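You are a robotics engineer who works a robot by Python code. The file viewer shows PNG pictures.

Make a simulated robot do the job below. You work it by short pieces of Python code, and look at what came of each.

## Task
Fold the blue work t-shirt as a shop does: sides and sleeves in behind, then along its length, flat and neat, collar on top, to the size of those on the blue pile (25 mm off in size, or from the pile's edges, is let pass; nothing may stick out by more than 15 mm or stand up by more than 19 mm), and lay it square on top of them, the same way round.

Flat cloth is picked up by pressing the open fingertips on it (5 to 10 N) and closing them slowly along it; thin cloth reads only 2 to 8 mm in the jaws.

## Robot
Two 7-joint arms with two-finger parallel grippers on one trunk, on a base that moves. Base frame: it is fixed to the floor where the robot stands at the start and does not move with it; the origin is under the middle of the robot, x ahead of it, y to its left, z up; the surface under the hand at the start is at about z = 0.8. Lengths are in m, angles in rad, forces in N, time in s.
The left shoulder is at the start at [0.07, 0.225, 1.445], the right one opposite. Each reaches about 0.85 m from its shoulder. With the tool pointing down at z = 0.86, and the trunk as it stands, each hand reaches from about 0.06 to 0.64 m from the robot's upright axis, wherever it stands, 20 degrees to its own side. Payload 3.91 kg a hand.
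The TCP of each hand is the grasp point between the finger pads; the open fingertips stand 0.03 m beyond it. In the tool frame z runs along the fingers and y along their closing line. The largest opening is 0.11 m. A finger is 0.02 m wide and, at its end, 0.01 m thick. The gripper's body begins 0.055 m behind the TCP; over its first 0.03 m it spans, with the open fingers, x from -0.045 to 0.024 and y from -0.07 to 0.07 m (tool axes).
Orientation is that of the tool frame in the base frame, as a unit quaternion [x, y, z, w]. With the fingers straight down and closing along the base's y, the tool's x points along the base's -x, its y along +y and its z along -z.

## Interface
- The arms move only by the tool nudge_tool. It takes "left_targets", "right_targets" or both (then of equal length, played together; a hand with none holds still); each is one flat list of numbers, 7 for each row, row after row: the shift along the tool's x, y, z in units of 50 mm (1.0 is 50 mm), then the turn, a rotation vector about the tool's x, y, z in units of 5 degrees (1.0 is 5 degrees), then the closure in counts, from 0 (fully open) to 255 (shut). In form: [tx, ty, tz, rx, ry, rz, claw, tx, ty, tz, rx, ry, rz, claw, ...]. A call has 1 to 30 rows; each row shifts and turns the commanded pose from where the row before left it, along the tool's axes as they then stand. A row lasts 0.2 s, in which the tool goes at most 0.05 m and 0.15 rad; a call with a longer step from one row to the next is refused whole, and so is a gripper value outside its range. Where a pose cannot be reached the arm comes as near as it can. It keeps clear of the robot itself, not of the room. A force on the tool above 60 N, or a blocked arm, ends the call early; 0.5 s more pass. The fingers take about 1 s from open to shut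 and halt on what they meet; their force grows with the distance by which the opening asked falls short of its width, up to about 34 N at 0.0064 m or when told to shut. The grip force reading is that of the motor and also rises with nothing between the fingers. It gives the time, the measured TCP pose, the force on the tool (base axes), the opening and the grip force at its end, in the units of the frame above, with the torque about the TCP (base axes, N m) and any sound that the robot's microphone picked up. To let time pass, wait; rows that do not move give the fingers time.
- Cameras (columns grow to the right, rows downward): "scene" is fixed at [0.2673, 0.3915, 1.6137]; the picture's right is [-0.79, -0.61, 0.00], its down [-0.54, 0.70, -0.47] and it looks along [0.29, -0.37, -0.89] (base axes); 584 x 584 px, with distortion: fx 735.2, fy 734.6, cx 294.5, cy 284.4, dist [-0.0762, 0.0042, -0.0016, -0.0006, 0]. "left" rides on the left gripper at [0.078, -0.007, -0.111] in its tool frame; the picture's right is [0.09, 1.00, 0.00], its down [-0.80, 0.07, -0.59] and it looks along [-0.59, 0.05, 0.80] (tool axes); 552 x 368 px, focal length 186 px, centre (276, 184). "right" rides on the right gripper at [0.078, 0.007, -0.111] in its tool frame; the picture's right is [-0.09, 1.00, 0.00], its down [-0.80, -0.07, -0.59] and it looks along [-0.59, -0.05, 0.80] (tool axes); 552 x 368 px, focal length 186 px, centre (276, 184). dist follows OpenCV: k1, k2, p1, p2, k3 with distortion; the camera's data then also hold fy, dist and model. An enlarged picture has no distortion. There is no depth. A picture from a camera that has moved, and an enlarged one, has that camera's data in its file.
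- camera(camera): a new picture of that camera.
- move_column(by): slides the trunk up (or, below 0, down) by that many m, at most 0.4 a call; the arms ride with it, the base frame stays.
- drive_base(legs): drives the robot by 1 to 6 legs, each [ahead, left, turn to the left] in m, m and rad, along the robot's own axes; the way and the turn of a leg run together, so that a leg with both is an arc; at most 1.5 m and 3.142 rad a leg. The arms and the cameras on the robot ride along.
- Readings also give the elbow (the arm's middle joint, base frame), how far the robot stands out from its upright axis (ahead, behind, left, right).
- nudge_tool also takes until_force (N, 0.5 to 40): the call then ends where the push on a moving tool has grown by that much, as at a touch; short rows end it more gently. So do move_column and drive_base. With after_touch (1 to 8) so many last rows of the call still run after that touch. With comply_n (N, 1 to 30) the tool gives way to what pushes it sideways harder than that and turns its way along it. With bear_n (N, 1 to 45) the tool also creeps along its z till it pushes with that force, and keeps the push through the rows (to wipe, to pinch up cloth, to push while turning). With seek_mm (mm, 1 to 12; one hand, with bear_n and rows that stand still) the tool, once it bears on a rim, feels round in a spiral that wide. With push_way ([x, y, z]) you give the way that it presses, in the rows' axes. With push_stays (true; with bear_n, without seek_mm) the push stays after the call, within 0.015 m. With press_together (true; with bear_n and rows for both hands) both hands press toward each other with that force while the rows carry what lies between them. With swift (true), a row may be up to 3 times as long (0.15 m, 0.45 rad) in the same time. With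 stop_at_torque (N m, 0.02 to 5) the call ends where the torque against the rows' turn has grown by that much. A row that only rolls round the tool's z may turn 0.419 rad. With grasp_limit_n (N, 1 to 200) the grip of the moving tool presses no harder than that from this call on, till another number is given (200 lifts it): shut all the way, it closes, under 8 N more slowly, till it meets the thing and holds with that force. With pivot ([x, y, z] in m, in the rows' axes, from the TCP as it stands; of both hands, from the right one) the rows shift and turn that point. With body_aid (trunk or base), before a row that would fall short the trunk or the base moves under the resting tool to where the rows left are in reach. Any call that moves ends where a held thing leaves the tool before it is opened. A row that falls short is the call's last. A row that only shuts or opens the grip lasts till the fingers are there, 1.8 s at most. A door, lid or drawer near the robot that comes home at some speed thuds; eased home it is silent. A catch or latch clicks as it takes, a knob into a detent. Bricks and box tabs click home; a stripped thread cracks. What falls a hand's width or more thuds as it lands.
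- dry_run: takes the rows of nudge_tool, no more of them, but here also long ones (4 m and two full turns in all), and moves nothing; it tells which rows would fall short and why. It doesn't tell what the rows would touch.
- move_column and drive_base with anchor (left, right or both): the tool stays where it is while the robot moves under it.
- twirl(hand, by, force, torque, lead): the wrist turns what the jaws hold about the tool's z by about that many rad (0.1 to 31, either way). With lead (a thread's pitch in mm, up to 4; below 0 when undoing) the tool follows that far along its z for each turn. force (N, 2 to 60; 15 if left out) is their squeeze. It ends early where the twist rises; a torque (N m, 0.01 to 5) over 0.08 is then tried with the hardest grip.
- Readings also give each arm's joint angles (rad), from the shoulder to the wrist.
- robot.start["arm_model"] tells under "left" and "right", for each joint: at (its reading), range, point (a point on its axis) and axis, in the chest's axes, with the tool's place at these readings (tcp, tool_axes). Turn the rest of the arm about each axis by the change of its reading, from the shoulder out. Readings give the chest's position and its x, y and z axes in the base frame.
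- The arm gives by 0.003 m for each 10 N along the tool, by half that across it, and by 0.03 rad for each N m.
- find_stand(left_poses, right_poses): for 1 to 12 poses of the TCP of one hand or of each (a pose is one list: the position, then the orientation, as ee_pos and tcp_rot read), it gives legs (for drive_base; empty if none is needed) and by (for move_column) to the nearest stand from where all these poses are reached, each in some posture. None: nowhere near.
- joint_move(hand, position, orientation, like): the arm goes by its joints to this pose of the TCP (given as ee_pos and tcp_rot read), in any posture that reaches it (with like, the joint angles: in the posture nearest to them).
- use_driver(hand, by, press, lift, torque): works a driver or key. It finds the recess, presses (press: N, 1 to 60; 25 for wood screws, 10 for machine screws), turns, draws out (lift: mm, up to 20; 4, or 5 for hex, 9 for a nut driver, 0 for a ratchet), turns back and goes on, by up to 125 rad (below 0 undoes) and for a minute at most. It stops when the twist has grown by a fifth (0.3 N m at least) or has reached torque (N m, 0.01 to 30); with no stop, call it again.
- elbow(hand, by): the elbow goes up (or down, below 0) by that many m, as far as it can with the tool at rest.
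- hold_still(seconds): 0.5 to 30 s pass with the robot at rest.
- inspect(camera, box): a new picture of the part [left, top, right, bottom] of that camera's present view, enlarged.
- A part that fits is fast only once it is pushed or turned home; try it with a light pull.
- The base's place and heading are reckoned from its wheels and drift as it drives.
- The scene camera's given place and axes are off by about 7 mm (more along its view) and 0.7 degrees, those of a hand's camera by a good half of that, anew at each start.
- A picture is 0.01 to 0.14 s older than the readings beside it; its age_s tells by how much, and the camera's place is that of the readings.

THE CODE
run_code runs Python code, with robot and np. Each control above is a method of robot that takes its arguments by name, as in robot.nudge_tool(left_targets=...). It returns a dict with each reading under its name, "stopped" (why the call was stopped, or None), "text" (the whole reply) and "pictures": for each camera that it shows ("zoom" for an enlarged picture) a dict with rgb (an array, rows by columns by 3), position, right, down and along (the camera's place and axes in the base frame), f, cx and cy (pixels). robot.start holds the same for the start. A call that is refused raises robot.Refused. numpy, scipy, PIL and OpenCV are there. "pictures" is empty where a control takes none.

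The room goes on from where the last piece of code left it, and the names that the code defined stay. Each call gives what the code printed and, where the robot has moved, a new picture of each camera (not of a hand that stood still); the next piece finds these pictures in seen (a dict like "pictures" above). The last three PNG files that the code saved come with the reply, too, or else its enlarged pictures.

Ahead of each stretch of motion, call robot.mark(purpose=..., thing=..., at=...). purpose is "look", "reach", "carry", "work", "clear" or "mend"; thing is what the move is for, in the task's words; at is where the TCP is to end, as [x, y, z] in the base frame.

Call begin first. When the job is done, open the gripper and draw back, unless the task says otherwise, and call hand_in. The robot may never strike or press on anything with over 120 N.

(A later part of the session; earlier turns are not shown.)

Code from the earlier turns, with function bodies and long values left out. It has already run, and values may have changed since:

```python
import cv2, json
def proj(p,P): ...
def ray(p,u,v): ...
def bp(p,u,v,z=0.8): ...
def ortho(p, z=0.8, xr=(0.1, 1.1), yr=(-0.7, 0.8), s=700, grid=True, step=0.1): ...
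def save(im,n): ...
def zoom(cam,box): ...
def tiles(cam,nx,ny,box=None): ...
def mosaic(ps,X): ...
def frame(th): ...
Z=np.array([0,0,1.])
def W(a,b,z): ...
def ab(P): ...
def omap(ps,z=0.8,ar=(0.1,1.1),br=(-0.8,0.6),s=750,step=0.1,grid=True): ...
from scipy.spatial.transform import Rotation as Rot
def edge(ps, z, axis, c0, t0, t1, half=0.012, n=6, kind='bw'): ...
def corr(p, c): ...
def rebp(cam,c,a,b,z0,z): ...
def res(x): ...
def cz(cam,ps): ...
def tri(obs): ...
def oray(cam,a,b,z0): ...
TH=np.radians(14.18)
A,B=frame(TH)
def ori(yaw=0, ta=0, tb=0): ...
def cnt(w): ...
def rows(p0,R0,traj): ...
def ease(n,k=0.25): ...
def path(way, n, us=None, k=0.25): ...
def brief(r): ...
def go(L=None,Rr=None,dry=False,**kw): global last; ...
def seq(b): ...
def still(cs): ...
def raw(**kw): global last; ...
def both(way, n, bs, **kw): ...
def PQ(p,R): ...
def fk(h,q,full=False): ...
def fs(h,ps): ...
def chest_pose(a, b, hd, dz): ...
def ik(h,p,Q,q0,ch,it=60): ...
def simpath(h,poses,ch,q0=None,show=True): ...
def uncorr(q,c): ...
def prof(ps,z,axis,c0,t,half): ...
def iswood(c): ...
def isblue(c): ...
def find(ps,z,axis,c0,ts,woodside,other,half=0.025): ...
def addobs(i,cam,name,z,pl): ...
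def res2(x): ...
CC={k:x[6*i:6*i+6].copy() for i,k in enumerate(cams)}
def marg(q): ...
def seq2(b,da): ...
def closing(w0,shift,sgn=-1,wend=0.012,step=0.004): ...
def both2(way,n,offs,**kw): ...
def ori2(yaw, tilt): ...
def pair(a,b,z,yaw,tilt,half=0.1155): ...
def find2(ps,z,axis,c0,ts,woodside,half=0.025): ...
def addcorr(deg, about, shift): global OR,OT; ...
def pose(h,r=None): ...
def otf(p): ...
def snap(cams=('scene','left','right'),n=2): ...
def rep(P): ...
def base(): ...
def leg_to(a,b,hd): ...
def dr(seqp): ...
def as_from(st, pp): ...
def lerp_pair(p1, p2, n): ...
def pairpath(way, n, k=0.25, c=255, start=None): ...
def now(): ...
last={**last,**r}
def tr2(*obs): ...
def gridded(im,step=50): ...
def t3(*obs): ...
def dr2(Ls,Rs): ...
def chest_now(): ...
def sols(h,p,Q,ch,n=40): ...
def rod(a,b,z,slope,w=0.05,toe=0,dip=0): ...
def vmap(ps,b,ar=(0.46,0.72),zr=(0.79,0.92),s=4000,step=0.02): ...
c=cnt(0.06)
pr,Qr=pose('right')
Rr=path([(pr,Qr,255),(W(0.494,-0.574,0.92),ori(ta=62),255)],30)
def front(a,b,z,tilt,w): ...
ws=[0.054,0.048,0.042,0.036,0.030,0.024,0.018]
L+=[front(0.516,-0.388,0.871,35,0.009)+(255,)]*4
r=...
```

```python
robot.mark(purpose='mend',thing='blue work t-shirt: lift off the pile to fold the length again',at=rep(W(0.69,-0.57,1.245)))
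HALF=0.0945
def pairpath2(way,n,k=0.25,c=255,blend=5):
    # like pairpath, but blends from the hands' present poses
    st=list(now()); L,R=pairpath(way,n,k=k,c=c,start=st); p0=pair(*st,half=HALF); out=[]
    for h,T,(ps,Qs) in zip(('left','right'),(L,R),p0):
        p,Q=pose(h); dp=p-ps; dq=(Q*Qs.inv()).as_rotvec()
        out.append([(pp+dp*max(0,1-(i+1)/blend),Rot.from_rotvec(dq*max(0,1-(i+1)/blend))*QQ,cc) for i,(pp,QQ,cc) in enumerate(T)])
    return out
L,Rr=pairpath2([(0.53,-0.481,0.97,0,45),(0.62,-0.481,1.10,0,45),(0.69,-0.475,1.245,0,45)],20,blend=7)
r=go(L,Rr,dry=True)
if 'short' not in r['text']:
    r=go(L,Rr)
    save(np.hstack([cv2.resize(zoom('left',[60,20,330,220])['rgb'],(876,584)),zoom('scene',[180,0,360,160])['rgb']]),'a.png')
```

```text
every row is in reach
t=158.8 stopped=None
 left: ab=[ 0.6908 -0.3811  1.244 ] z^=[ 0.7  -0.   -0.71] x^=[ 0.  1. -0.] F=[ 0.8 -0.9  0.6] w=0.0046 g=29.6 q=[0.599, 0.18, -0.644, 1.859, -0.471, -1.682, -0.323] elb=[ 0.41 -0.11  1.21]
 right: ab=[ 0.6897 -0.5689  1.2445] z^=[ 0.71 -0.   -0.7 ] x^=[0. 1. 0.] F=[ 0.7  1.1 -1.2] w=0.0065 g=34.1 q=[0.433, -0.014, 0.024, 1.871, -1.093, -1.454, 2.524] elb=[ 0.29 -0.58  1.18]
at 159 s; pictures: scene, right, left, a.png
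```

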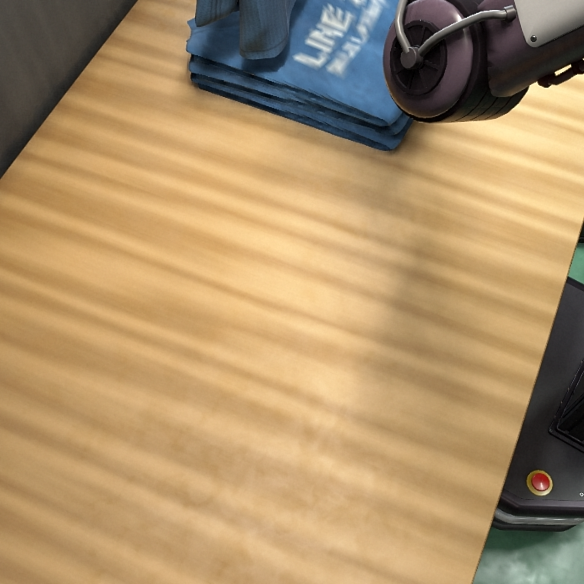

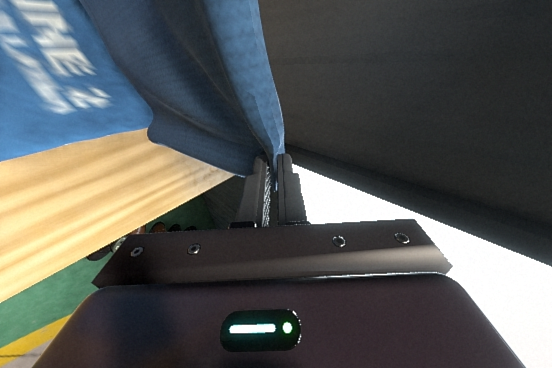

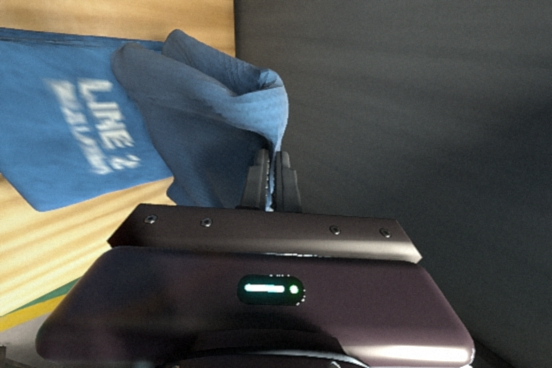

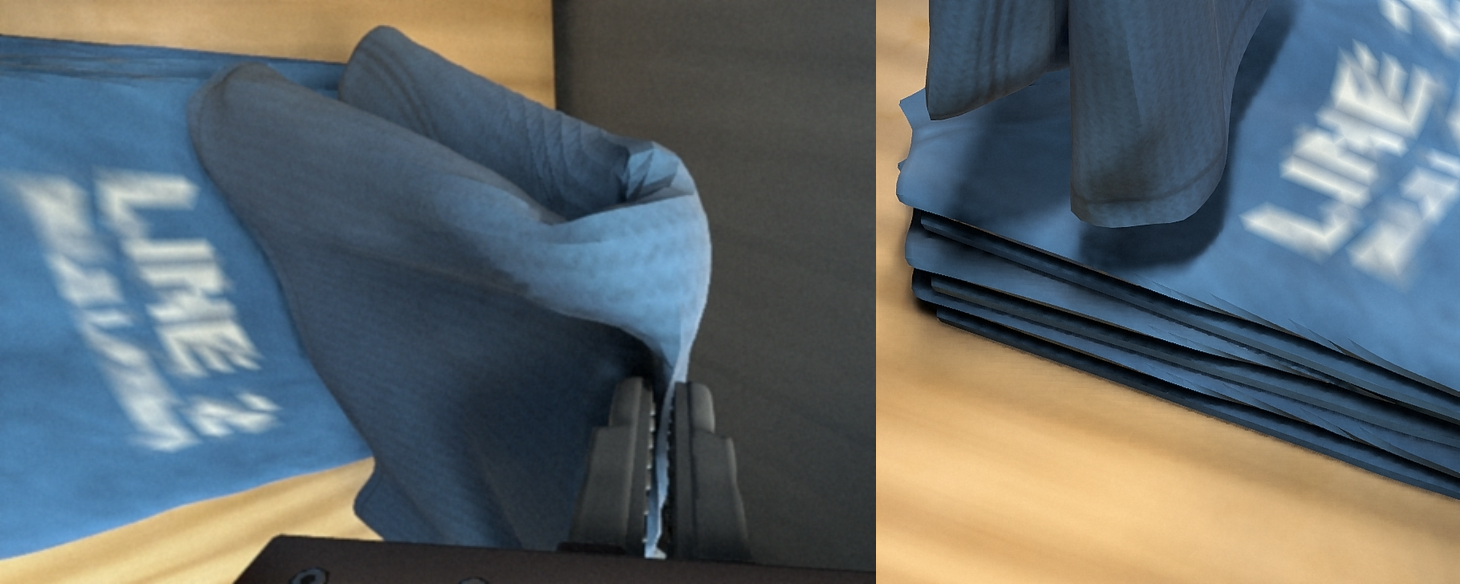

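```python
robot.mark(purpose='mend',thing='blue work t-shirt: back to the table to make the left side fold anew',at=rep(W(0.26,0.09,0.85)))
lg=leg_to(0.03,0.04,0); print(lg)
r=robot.drive_base(legs=[lg]); last={**last,**r}; brief(last)
P,h=base(); print(ab(P),np.degrees(h-TH)); print(np.round(now(),3))
T16=snap(('left','right'),n=2)
for k in T16:
    print(k,'far',find2(T16[k],0.8,0,0.97,np.arange(-0.7,0.5,0.1),-1,0.04).round(4).tolist(),'left end',find2(T16[k],0.8,1,0.5,np.arange(0.3,0.95,0.1),-1,0.04).round(4).tolist())
save(omap(T16['right'],z=0.847,ar=(0.42,0.92),br=(-0.66,-0.26),s=1000,step=0.05),'a.png')
```

```text
[-0.11335634034454964, 0.36948267477738644, 0.15627038316883562]
t=162.0 stopped=None
 left: ab=[0.6074 0.0695 1.2437] z^=[ 0.7   0.1  -0.71] x^=[-0.15  0.99 -0.  ] F=[ 0.7 -0.6  0.4] w=0.0046 g=30.0 q=[0.597, 0.18, -0.644, 1.859, -0.473, -1.682, -0.325] elb=[0.29 0.3  1.21]
 right: ab=[ 0.6346 -0.1167  1.2447] z^=[ 0.7  0.1 -0.7] x^=[-0.15  0.99 -0.  ] F=[-0.2  1.1 -0.9] w=0.0065 g=34.0 q=[0.433, -0.014, 0.024, 1.871, -1.093, -1.454, 2.525] elb=[ 0.25 -0.19  1.18]
[0.02801804 0.02655327 0.        ] -0.2446749324779824
[ 6.2100e-01 -2.4000e-02  1.2440e+00  8.3270e+00  4.4981e+01]
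left far [[0.9712, 0.2]] left end []
right far [] left end []
at 162 s; pictures: scene, right, left, a.png
```

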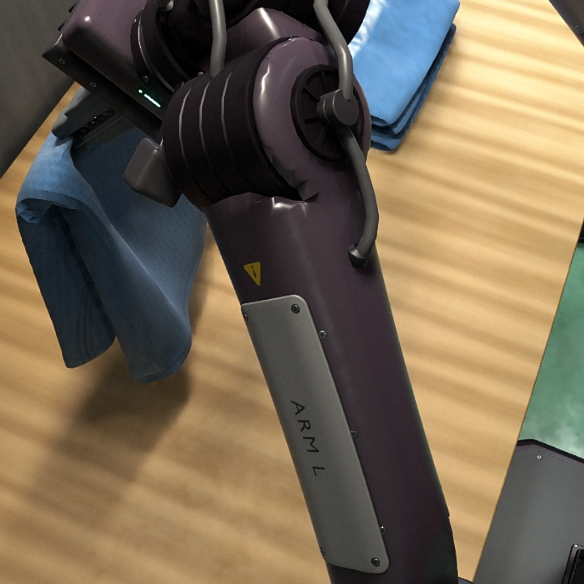

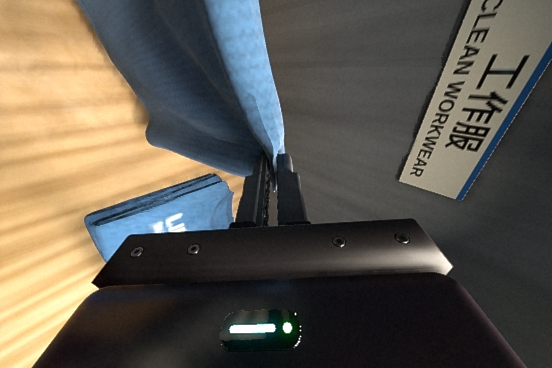

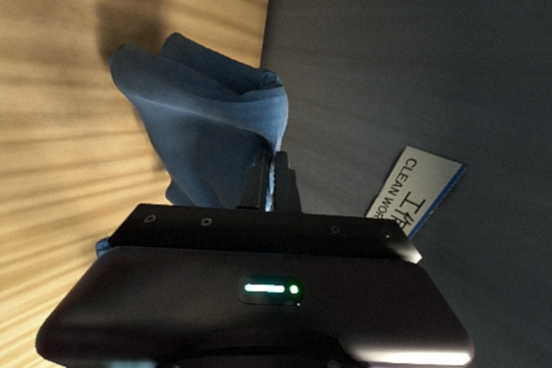

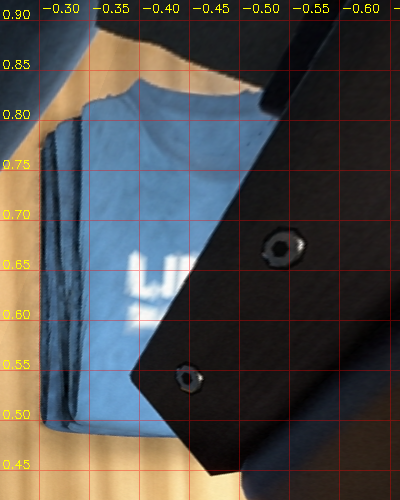

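```python
addcorr(-0.55,(0.65,-0.4),(-0.007,0.019))
bq=0.17
sq=[pair(a,bq,z,0,t,HALF) for a,z,t in((0.52,1.17,45),(0.47,1.10,42),(0.39,0.99,38),(0.31,0.89,35),(0.275,0.85,30),(0.25,0.89,30))]
print(dr(sq))
L,Rr=pairpath2([(0.56,0.10,1.21,4,45),(0.515,bq,1.165,0,45),(0.475,bq,1.105,0,42),(0.41,bq,1.01,0,38)],20)
r=go(L,Rr,dry=True)
if 'short' not in r['text']: r=go(L,Rr)
```

```text
every row is in reach
every row is in reach
t=168.3 stopped=None
 left: ab=[0.4101 0.263  1.0096] z^=[ 0.62  0.   -0.79] x^=[-0.01  1.    0.  ] F=[ 1.  -0.4  2.4] w=0.0046 g=30.0 q=[-0.426, 0.843, -0.515, 2.187, 0.244, -0.929, -0.806] elb=[0.04 0.48 1.25]
 right: ab=[0.4098 0.0746 1.0101] z^=[ 0.62  0.   -0.79] x^=[-0.  1.  0.] F=[-0.1  0.8 -0.1] w=0.0065 g=34.0 q=[0.661, 0.384, -1.761, 1.85, 0.653, -1.436, 2.658] elb=[ 0.27 -0.29  1.22]
at 168 s; pictures: scene, right, left
```

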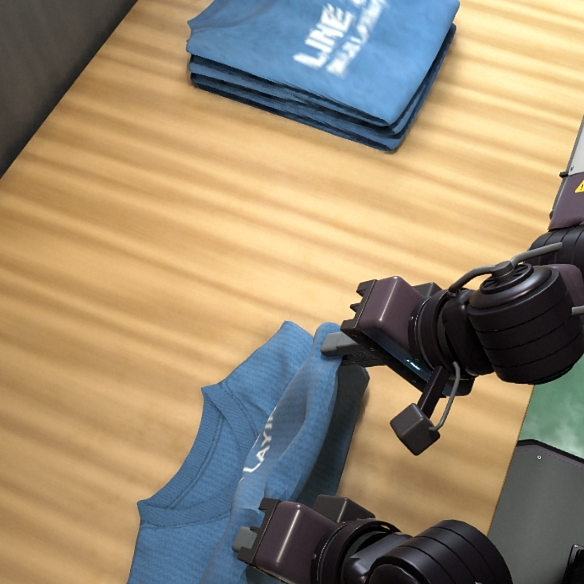

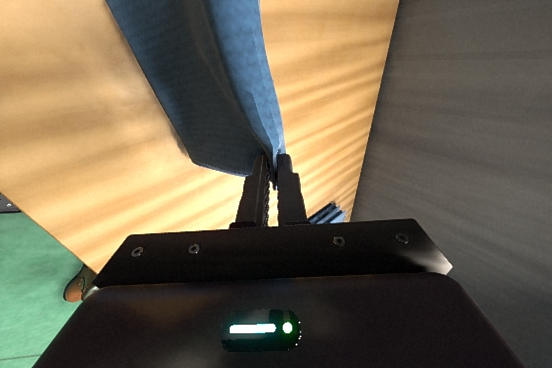

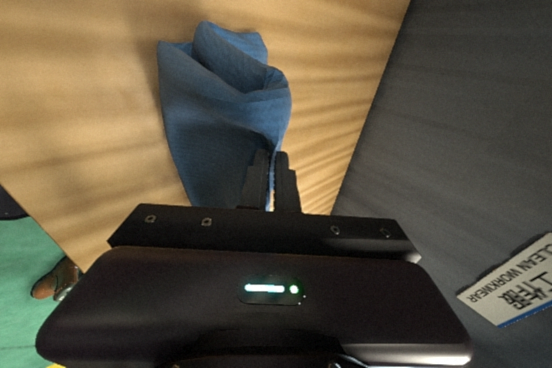

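```python
sn={k:(cz(k,v) if k=='scene' else otf(cz(k,v))) for k,v in seen.items() if k in CC}
for nm,cam,px,z in(('R shoulder','scene',(287,321),0.812),('R neck','scene',(203,388),0.805),('L neck','scene',(138,502),0.805),('hem bend R','scene',(368,372),0.81),('hem bend R','right',(192,160),0.81),('hem bend L','left',(159,42),0.81),('L shoulder','left',(258,33),0.81)):
    print(nm,np.round(ab(bp(sn[cam],*px,z)),3))
save(np.hstack([cv2.resize(zoom('left',[130,5,330,160])['rgb'],(876,584)),zoom('scene',[230,290,400,460])['rgb']]),'a.png')
```

```text
R shoulder [ 0.517 -0.019  0.812]
R neck [0.573 0.097 0.805]
L neck [0.578 0.244 0.805]
hem bend R [0.404 0.002 0.81 ]
hem bend R [0.399 0.023 0.81 ]
hem bend L [0.397 0.335 0.81 ]
L shoulder [0.53  0.357 0.81 ]
at 168 s; pictures: a.png
```

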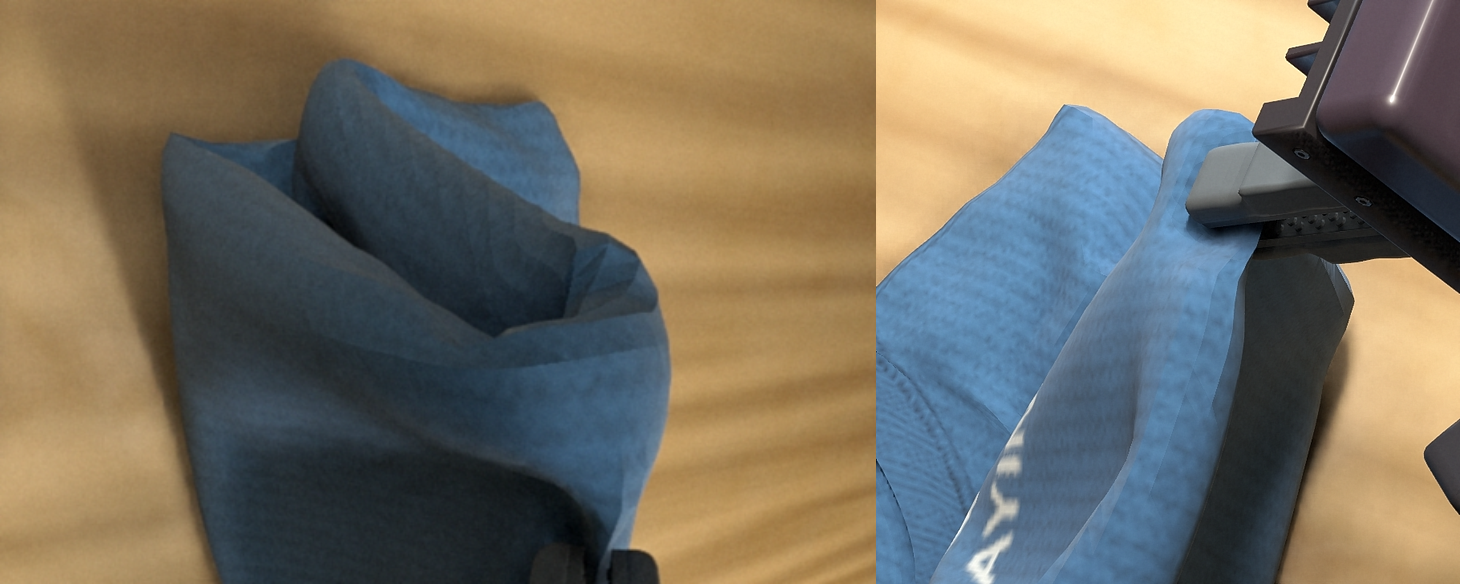

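```python
L,Rr=pairpath2([(0.345,bq,0.92,0,35),(0.285,bq,0.856,0,32)],10,blend=3)
for T in (L,Rr):
    p,Q,_=T[-1]; zt=Q.apply([0,0,1])
    T+=[(p,Q,cnt(0.026))]+path([(p,Q,cnt(0.026)),(p-0.035*zt+0.004*Z,Q,cnt(0.036)),(p+0.085*Z-0.01*A,ori(ta=20),cnt(0.046))],7)
r=go(L,Rr,dry=True)
if 'short' not in r['text']:
    r=go(L,Rr)
    T17=snap(n=2)
    save(np.hstack([omap(T17[k],z=0.81,ar=(0.18,0.68),br=(-0.1,0.42),s=900,step=0.05) for k in('scene','left','right')]),'a.png')
```

```text
every row is in reach
t=174.6 stopped=None
 left: ab=[0.2749 0.2654 0.9411] z^=[ 0.34 -0.01 -0.94] x^=[ 0.01  1.   -0.  ] F=[ 1.3 -0.4  1.7] w=0.0456 g=0.0 q=[-0.661, 0.916, -0.529, 2.192, 0.11, -0.946, -0.635] elb=[0.01 0.49 1.28]
 right: ab=[0.2755 0.0753 0.9408] z^=[ 0.34  0.   -0.94] x^=[-0.  1. -0.] F=[-0.3  0.6 -1. ] w=0.0464 g=0.1 q=[0.279, 0.36, -1.679, 1.831, 0.841, -1.428, 2.391] elb=[ 0.18 -0.28  1.17]
at 175 s; pictures: scene, right, left, a.png
```

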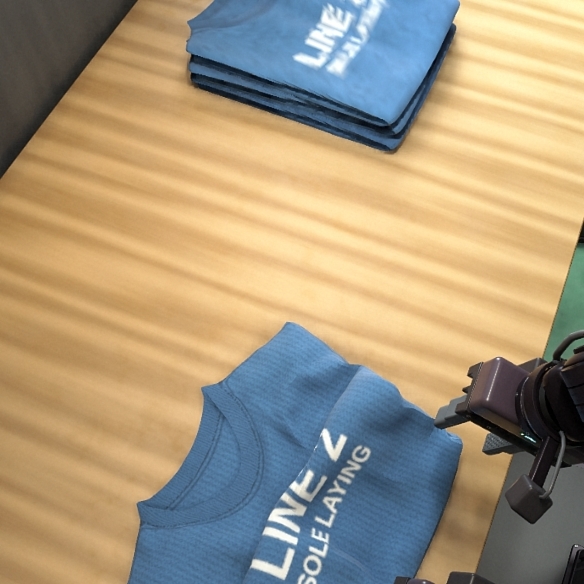

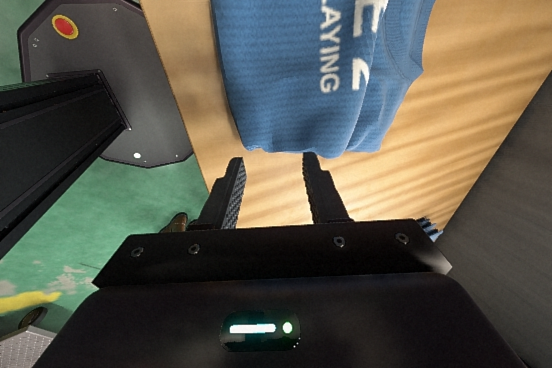

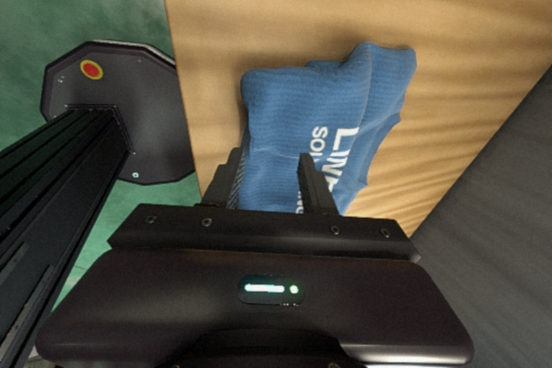

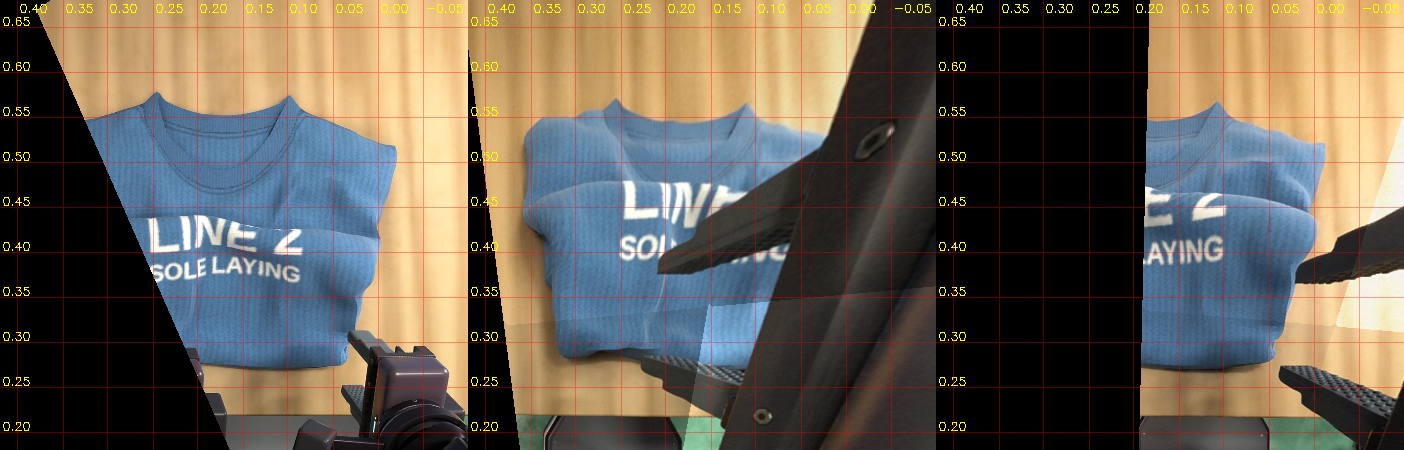

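```python
import inspect as _i
print(last['text'])
print(base())
```

```text
time_s: 174.6
left_ee_pos: [0.2137, 0.3098, 0.9411]
left_tcp_rot: [0.608, 0.775, 0.135, 0.109]
left_ft_force: [1.4, -0.1, 1.7]
left_wrist_torque: [0.19, 0.42, 0.14]
left_gripper_width: 0.0456
left_grip_force: 0.0
left_joint angles: [-0.661, 0.916, -0.529, 2.192, 0.11, -0.946, -0.635]
left_elbow: [-0.112, 0.481, 1.283]
right_ee_pos: [0.2604, 0.1255, 0.9408]
right_tcp_rot: [0.605, 0.777, 0.136, 0.106]
right_ft_force: [-0.4, 0.5, -1.0]
right_wrist_torque: [-0.11, -0.05, -0.12]
right_gripper_width: 0.0464
right_grip_force: 0.1
right_joint angles: [0.279, 0.36, -1.679, 1.831, 0.841, -1.428, 2.391]
right_elbow: [0.24, -0.226, 1.167]
left joints allow a turn about the tool's z of: [2.967, -2.443]
right joints allow a turn about the tool's z of: [1.745, -6.283]
trunk travel left (down, up): [-0.939, 0.001]
robot x, y, heading: [0.0234, 0.0417, 0.231]
stands out: [0.29, 0.26, 0.54, 0.37]
chest position: [0.0265, 0.0459, 1.4437]
chest axes: [[0.9735, 0.2288, -0.0014], [-0.2288, 0.9735, -0.0011], [0.0011, 0.0014, 1.0]]
(array([0.0118583 , 0.05609393, 0.        ]), np.float64(0.2336179938779915))
at 175 s; pictures: none, as the robot has not moved
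```

```python
ps=snap(('scene','left','right'),2)
print(type(ps), ps.keys() if hasattr(ps,'keys') else len(ps))
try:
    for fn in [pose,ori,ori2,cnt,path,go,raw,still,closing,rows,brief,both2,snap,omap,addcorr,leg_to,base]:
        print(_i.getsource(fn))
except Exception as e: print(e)
```

```text
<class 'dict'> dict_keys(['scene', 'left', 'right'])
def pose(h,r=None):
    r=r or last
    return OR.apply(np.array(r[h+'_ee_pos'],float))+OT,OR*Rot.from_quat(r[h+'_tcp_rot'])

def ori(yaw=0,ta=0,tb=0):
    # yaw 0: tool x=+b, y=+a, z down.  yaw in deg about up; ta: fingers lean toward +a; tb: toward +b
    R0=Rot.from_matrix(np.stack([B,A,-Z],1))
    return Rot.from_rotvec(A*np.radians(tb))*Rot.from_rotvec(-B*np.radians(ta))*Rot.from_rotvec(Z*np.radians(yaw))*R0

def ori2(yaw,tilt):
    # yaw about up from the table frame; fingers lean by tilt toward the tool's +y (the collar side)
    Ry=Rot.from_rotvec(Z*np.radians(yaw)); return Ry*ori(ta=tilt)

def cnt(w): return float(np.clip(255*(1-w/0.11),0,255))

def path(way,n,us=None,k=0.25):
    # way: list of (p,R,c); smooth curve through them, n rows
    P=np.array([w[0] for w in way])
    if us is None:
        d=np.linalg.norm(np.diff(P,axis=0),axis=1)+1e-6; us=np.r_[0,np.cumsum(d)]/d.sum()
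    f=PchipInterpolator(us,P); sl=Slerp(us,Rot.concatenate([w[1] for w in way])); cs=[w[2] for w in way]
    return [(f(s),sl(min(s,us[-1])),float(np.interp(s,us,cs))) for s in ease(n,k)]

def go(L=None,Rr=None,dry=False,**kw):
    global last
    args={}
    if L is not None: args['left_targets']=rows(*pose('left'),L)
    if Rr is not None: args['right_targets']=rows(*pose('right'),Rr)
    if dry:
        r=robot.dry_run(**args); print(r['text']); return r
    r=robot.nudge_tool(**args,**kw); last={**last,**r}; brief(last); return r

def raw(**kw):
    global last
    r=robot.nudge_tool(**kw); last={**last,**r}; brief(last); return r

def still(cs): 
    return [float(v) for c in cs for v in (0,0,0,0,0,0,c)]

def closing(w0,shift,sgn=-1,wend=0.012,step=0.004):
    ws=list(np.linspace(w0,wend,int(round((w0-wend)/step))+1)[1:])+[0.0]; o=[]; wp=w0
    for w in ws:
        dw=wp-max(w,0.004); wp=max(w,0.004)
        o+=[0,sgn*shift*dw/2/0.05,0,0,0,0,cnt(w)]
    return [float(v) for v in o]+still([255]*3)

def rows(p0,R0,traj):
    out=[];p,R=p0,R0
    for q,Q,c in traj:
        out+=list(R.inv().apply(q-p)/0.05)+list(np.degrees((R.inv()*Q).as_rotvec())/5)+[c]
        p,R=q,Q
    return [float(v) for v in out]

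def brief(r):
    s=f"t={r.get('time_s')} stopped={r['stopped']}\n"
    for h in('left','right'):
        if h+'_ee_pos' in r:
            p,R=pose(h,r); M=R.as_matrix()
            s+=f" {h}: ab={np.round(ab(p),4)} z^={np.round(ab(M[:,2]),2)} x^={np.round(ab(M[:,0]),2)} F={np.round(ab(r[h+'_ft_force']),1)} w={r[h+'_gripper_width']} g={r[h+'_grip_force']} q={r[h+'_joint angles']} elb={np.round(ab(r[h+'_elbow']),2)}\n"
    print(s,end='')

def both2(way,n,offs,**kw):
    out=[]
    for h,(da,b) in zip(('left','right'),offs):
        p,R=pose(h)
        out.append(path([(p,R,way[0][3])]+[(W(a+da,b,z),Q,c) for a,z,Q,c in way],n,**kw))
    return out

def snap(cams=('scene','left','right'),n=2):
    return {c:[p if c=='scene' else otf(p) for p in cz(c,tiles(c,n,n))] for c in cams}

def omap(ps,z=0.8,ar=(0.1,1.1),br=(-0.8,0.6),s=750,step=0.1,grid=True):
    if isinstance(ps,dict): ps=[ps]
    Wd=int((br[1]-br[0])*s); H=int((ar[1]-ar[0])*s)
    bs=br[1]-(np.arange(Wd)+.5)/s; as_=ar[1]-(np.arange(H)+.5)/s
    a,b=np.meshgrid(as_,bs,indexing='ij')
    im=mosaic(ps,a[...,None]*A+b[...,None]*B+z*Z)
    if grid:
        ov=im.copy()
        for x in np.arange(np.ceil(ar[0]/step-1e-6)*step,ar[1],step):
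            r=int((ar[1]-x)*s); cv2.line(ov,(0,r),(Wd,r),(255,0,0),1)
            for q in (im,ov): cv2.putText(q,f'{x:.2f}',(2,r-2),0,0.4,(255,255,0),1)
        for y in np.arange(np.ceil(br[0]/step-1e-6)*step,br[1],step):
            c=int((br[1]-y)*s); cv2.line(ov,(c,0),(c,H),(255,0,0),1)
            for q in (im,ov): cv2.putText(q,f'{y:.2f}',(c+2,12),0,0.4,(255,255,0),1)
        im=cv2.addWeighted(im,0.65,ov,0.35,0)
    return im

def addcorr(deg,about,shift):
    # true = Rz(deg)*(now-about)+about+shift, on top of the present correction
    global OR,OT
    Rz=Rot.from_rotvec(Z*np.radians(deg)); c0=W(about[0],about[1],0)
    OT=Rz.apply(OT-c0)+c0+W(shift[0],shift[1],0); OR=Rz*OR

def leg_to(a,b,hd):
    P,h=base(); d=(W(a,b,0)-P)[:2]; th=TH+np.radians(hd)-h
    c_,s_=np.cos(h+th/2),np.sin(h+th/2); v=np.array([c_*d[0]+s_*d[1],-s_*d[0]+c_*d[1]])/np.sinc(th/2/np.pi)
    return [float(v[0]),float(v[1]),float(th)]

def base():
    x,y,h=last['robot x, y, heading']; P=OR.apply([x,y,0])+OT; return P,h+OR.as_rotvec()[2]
at 175 s; pictures: 634_zoom.png, 635_zoom.png, 636_zoom.png
```

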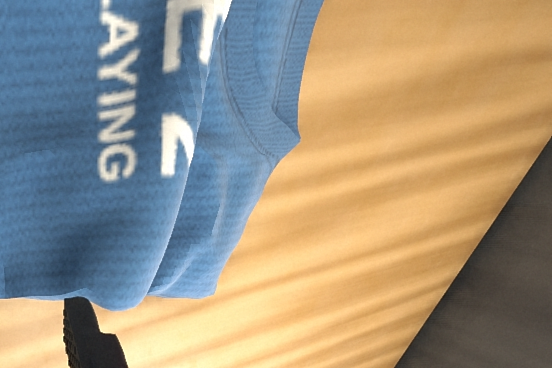

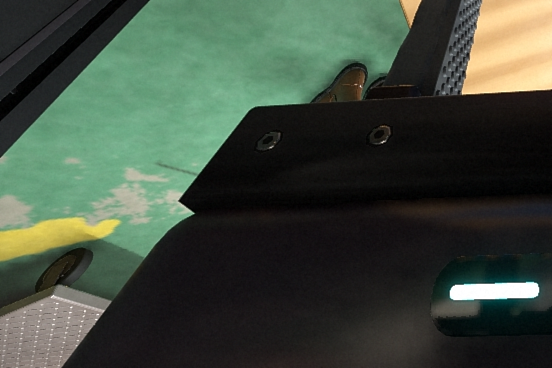

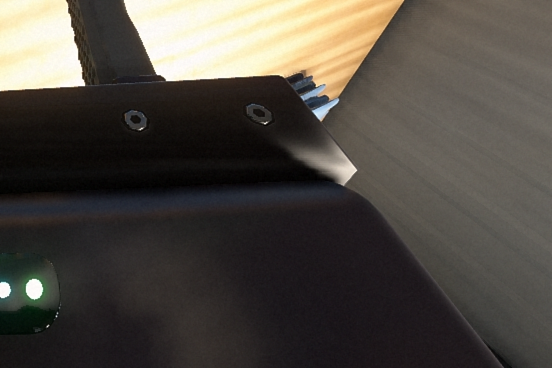

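```python
im1=omap(ps['scene'],z=0.81,ar=(0.2,0.75),br=(-0.2,0.5),s=1400,step=0.05)
save(im1,'m_scene.png')
im2=omap(ps['right'],z=0.81,ar=(0.2,0.75),br=(-0.2,0.5),s=1400,step=0.05)
save(im2,'m_right.png')
r=robot.camera(camera='scene'); save(r['pictures']['scene']['rgb'],'sc.png')
```

```text
at 175 s; pictures: m_scene.png, m_right.png, sc.png
```

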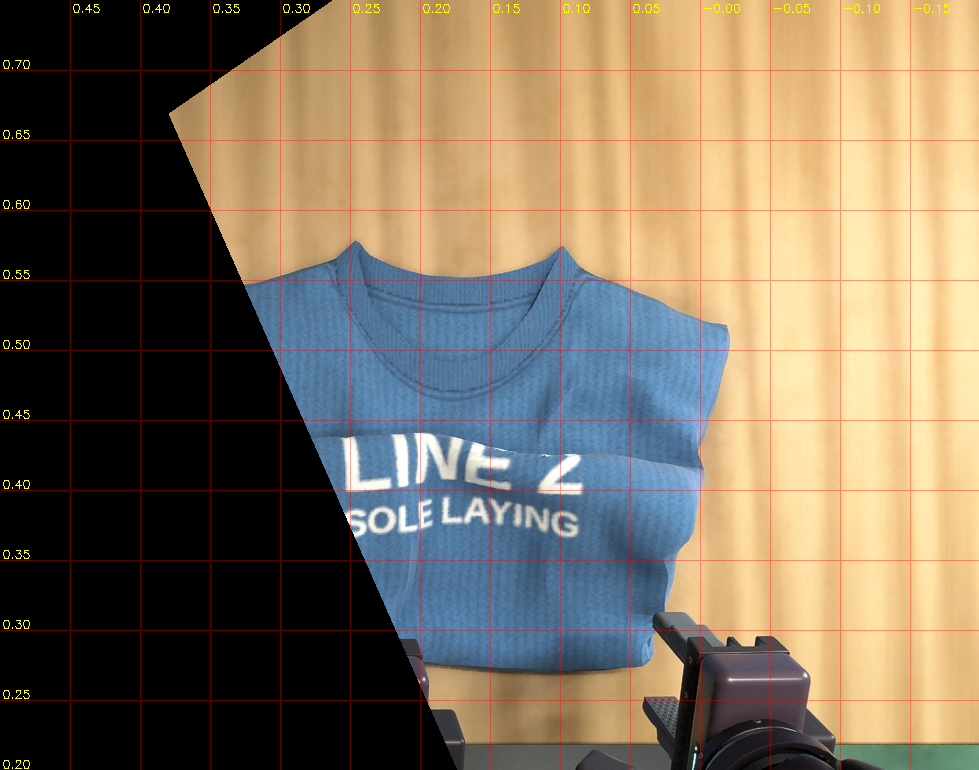

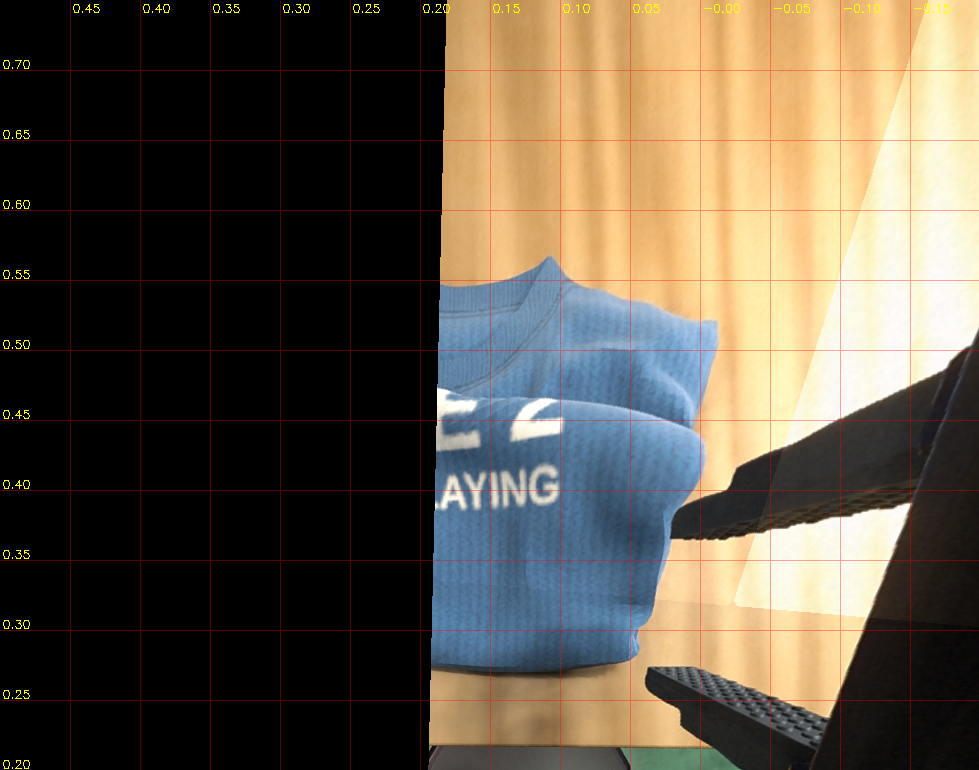

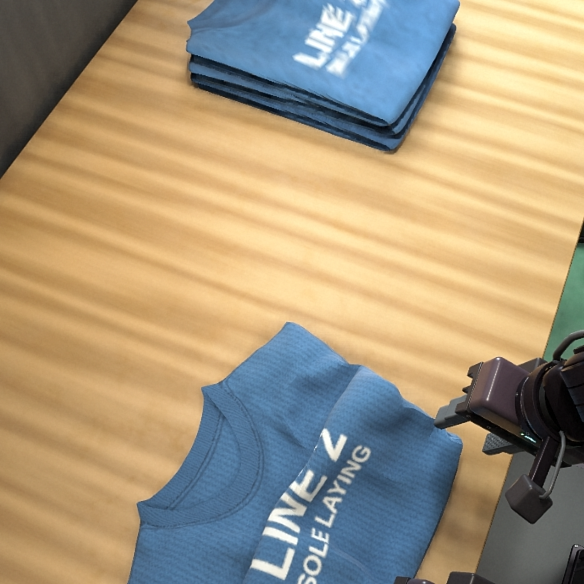

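```python
pl,Rl=pose('left'); pr,Rr_=pose('right')
c36=cnt(0.036)
Rp=ori(yaw=100)
Rw=path([(pr,Rr_,cnt(0.046)),(W(0.42,0.06,0.94),ori(yaw=60,ta=5),c36),(W(0.515,0.05,0.89),ori(yaw=98),c36),(W(0.530,0.05,0.855),Rp,c36)],16,us=[0,0.45,0.85,1])
Lw=path([(pl,Rl,cnt(0.046)),(W(0.40,0.36,1.0),ori(yaw=-10,ta=5),c36)],16)
go(Lw,Rw,dry=True)
# the lift that follows
for tgt,Q in [((0.25,-0.08,1.04),ori(yaw=55)),((0.27,-0.12,1.03),ori(yaw=45)),((0.27,-0.12,1.03),ori(yaw=45,ta=15))]:
    seq=[Rw[-1],(W(0.53,0.05,0.835),Rp,255),(W(0.42,0.0,0.98),ori(yaw=80),255),(W(*tgt),Q,255)]
    Ls=[Lw[-1]]*4
    go(Ls,seq,dry=True)
```

```text
every row is in reach
every row is in reach
every row is in reach
every row is in reach
at 175 s; pictures: scene
```

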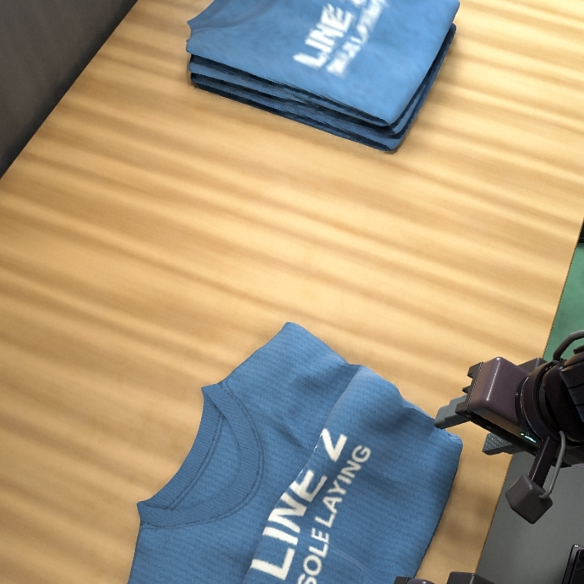

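```python
Rp=ori(yaw=80)
Rw=path([(pr,Rr_,cnt(0.046)),(W(0.42,0.06,0.94),ori(yaw=45,ta=8),c36),(W(0.515,0.052,0.89),ori(yaw=76),c36),(W(0.531,0.052,0.858),Rp,c36)],16,us=[0,0.5,0.85,1])
Lw=path([(pl,Rl,cnt(0.046)),(W(0.40,0.36,1.0),ori(yaw=-10,ta=5),c36)],16)
robot.mark(purpose="mend",thing="blue work t-shirt: take it by the shoulder to shake out the spoiled folds",at=rep(W(0.531,0.052,0.834)))
r=go(Lw,Rw)
ps=snap(('left','right'),2)
save(omap(ps['right'],z=0.805,ar=(0.40,0.65),br=(-0.08,0.22),s=3000,step=0.02),'m_right.png')
save(omap(ps['left'],z=0.81,ar=(0.2,0.7),br=(-0.1,0.5),s=1500,step=0.05),'m_left.png')
```

```text
t=178.3 stopped=None
 left: ab=[0.3994 0.3597 1.0005] z^=[ 0.09  0.01 -1.  ] x^=[0.17 0.99 0.02] F=[ 1.5 -2.5  1.7] w=0.0365 g=0.0 q=[0.047, 0.944, -0.319, 1.904, -1.461, -0.716, 0.225] elb=[0.14 0.5  1.26]
 right: ab=[0.53   0.0519 0.8584] z^=[ 0. -0. -1.] x^=[-0.98  0.18 -0.  ] F=[ 1.  -0.5  0.2] w=0.0365 g=0.1 q=[0.466, -0.152, -0.524, 0.759, -0.304, -1.215, 0.984] elb=[ 0.25 -0.14  1.19]
at 178 s; pictures: scene, right, left, m_right.png, m_left.png
```

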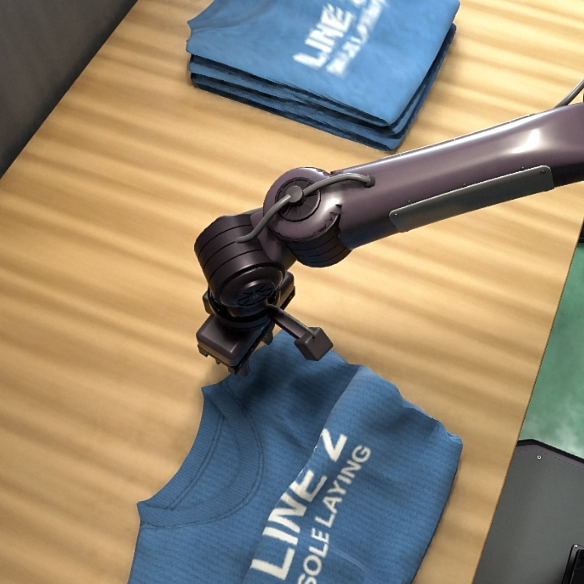

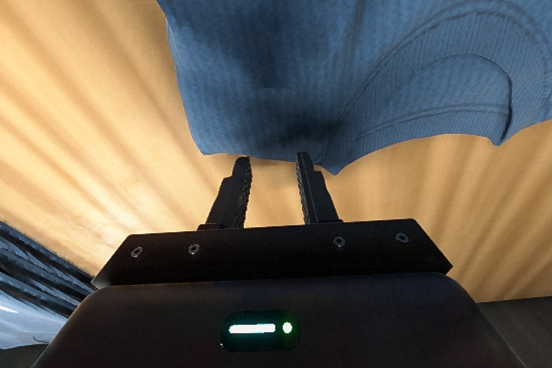

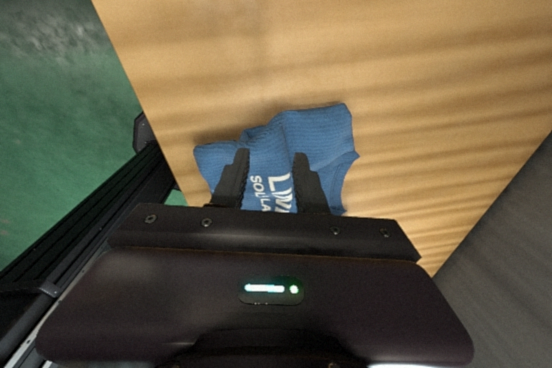

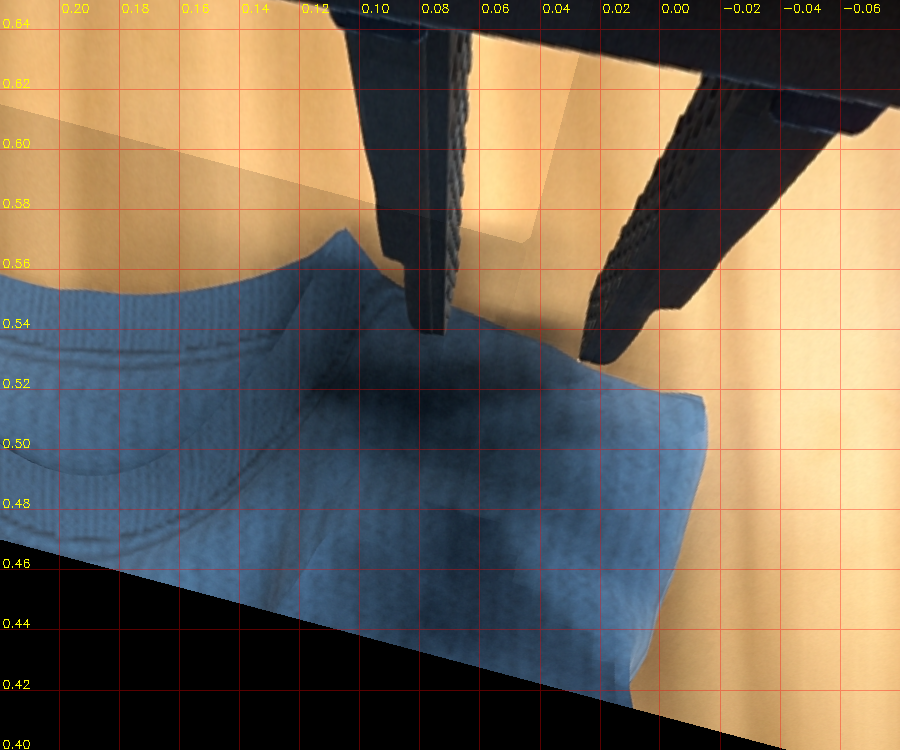

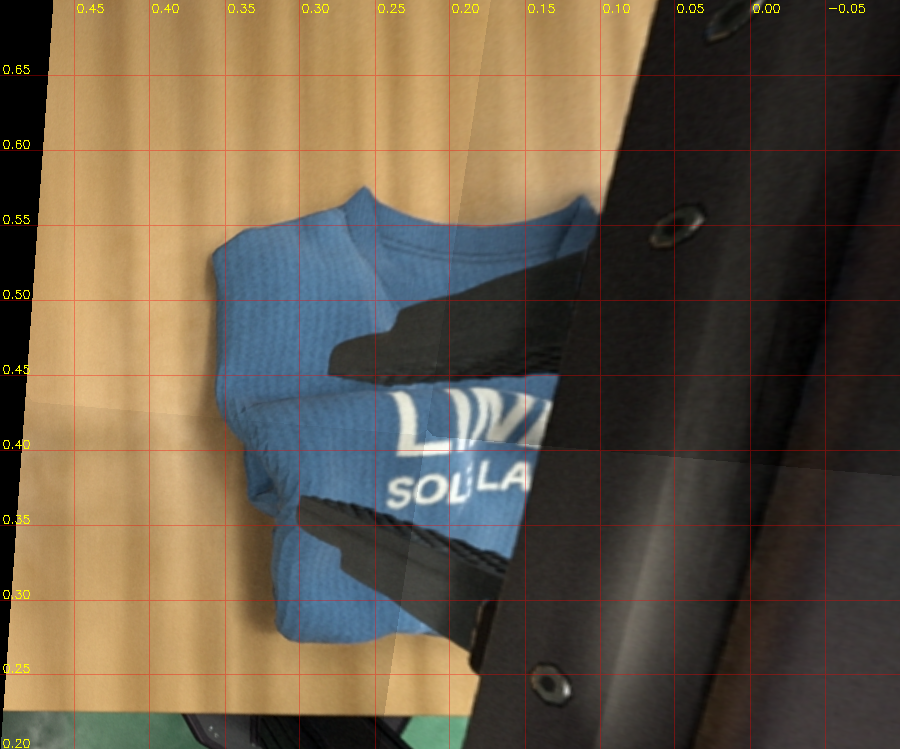

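```python
p,R=pose('right')
go(None,path([(p,R,c36),(W(0.527,0.056,0.837),Rp,c36)],4))
r=raw(right_targets=still([c36]*7),bear_n=7)
r=raw(right_targets=still([cnt(w) for w in (0.030,0.024,0.018,0.012)]+[255]*3),bear_n=7,grasp_limit_n=200)
```

```text
t=179.5 stopped=None
 left: ab=[0.4    0.3601 1.0004] z^=[ 0.09  0.01 -1.  ] x^=[0.17 0.98 0.02] F=[ 1.  -1.3  2.7] w=0.0365 g=0.0 q=[0.049, 0.944, -0.318, 1.902, -1.461, -0.716, 0.222] elb=[0.14 0.5  1.26]
 right: ab=[0.5277 0.0559 0.8372] z^=[-0.  0. -1.] x^=[-0.98  0.18  0.  ] F=[ 0.8 -0.4  0.3] w=0.0365 g=0.0 q=[0.51, -0.183, -0.532, 0.616, -0.269, -1.126, 0.96] elb=[ 0.26 -0.13  1.2 ]
t=181.0 stopped=None
 left: ab=[0.3996 0.36   1.0004] z^=[ 0.09  0.01 -1.  ] x^=[0.17 0.98 0.02] F=[ 1.8 -0.5  3.6] w=0.0365 g=0.0 q=[0.049, 0.942, -0.319, 1.897, -1.457, -0.716, 0.216] elb=[0.14 0.5  1.26]
 right: ab=[0.5283 0.0562 0.8332] z^=[-0.    0.01 -1.  ] x^=[-0.98  0.18  0.  ] F=[ 0.2 -0.6  6.8] w=0.0361 g=0.0 q=[0.546, -0.188, -0.552, 0.548, -0.311, -1.08, 1.004] elb=[ 0.27 -0.13  1.2 ]
t=188.6 stopped=None
 left: ab=[0.3999 0.3601 1.0005] z^=[ 0.09  0.01 -1.  ] x^=[0.17 0.98 0.02] F=[3.9 0.7 3.3] w=0.0365 g=0.0 q=[0.051, 0.941, -0.321, 1.897, -1.459, -0.717, 0.22] elb=[0.14 0.5  1.26]
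 right: ab=[0.5296 0.0579 0.8332] z^=[-0.01  0.01 -1.  ] x^=[-0.99  0.17  0.01] F=[0.8 1.6 6.8] w=0.0042 g=11.3 q=[0.559, -0.199, -0.55, 0.524, -0.304, -1.077, 0.997] elb=[ 0.27 -0.12  1.21]
at 189 s; pictures: scene, right
```

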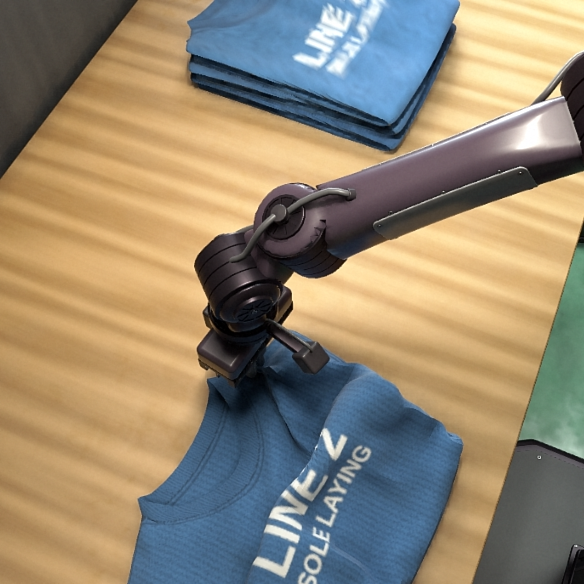

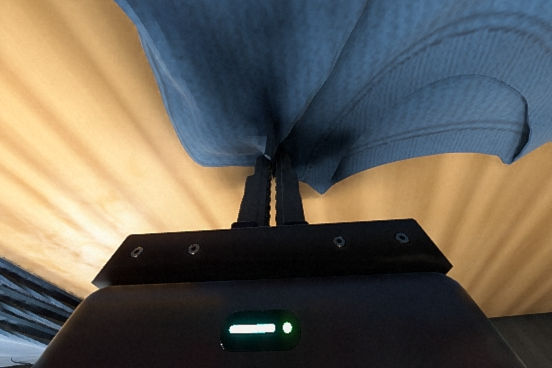

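```python
r=raw(right_targets=still([255]*3),grasp_limit_n=30)
p,R=pose('right')
Rw=path([(p,R,255),(W(0.52,0.052,0.88),ori(yaw=78),255),(W(0.41,0.0,0.99),ori(yaw=60),255),(W(0.26,-0.09,1.04),ori(yaw=40,ta=5),255)],18)
r=go(None,Rw)
ps=snap(('scene',),2)
save(omap(ps['scene'],z=0.805,ar=(0.2,0.7),br=(-0.15,0.4),s=1700,step=0.05),'m_scene.png')
```

```text
t=189.3 stopped=None
 left: ab=[0.4    0.36   1.0006] z^=[ 0.09  0.   -1.  ] x^=[0.17 0.98 0.02] F=[3.4 0.7 3.5] w=0.0365 g=0.2 q=[0.051, 0.941, -0.319, 1.899, -1.459, -0.717, 0.22] elb=[0.14 0.5  1.26]
 right: ab=[0.5294 0.0579 0.8333] z^=[-0.    0.01 -1.  ] x^=[-0.99  0.17  0.  ] F=[1.5 1.4 5.4] w=0.0034 g=33.9 q=[0.552, -0.195, -0.555, 0.536, -0.304, -1.077, 0.998] elb=[ 0.27 -0.12  1.2 ]
t=193.4 stopped=None
 left: ab=[0.4001 0.3598 1.0006] z^=[ 0.09  0.01 -1.  ] x^=[0.17 0.98 0.02] F=[2.9 0.2 2.6] w=0.0365 g=0.1 q=[0.056, 0.939, -0.321, 1.89, -1.459, -0.714, 0.215] elb=[0.14 0.5  1.26]
 right: ab=[ 0.258  -0.0903  1.0387] z^=[ 0.08 -0.01 -1.  ] x^=[-0.64  0.77 -0.06] F=[ 1.9  1.1 -0.8] w=0.0034 g=34.0 q=[-0.691, 0.323, -0.319, 2.426, -0.276, -1.602, 1.583] elb=[-0.07 -0.28  1.21]
at 193 s; pictures: scene, right, m_scene.png
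```

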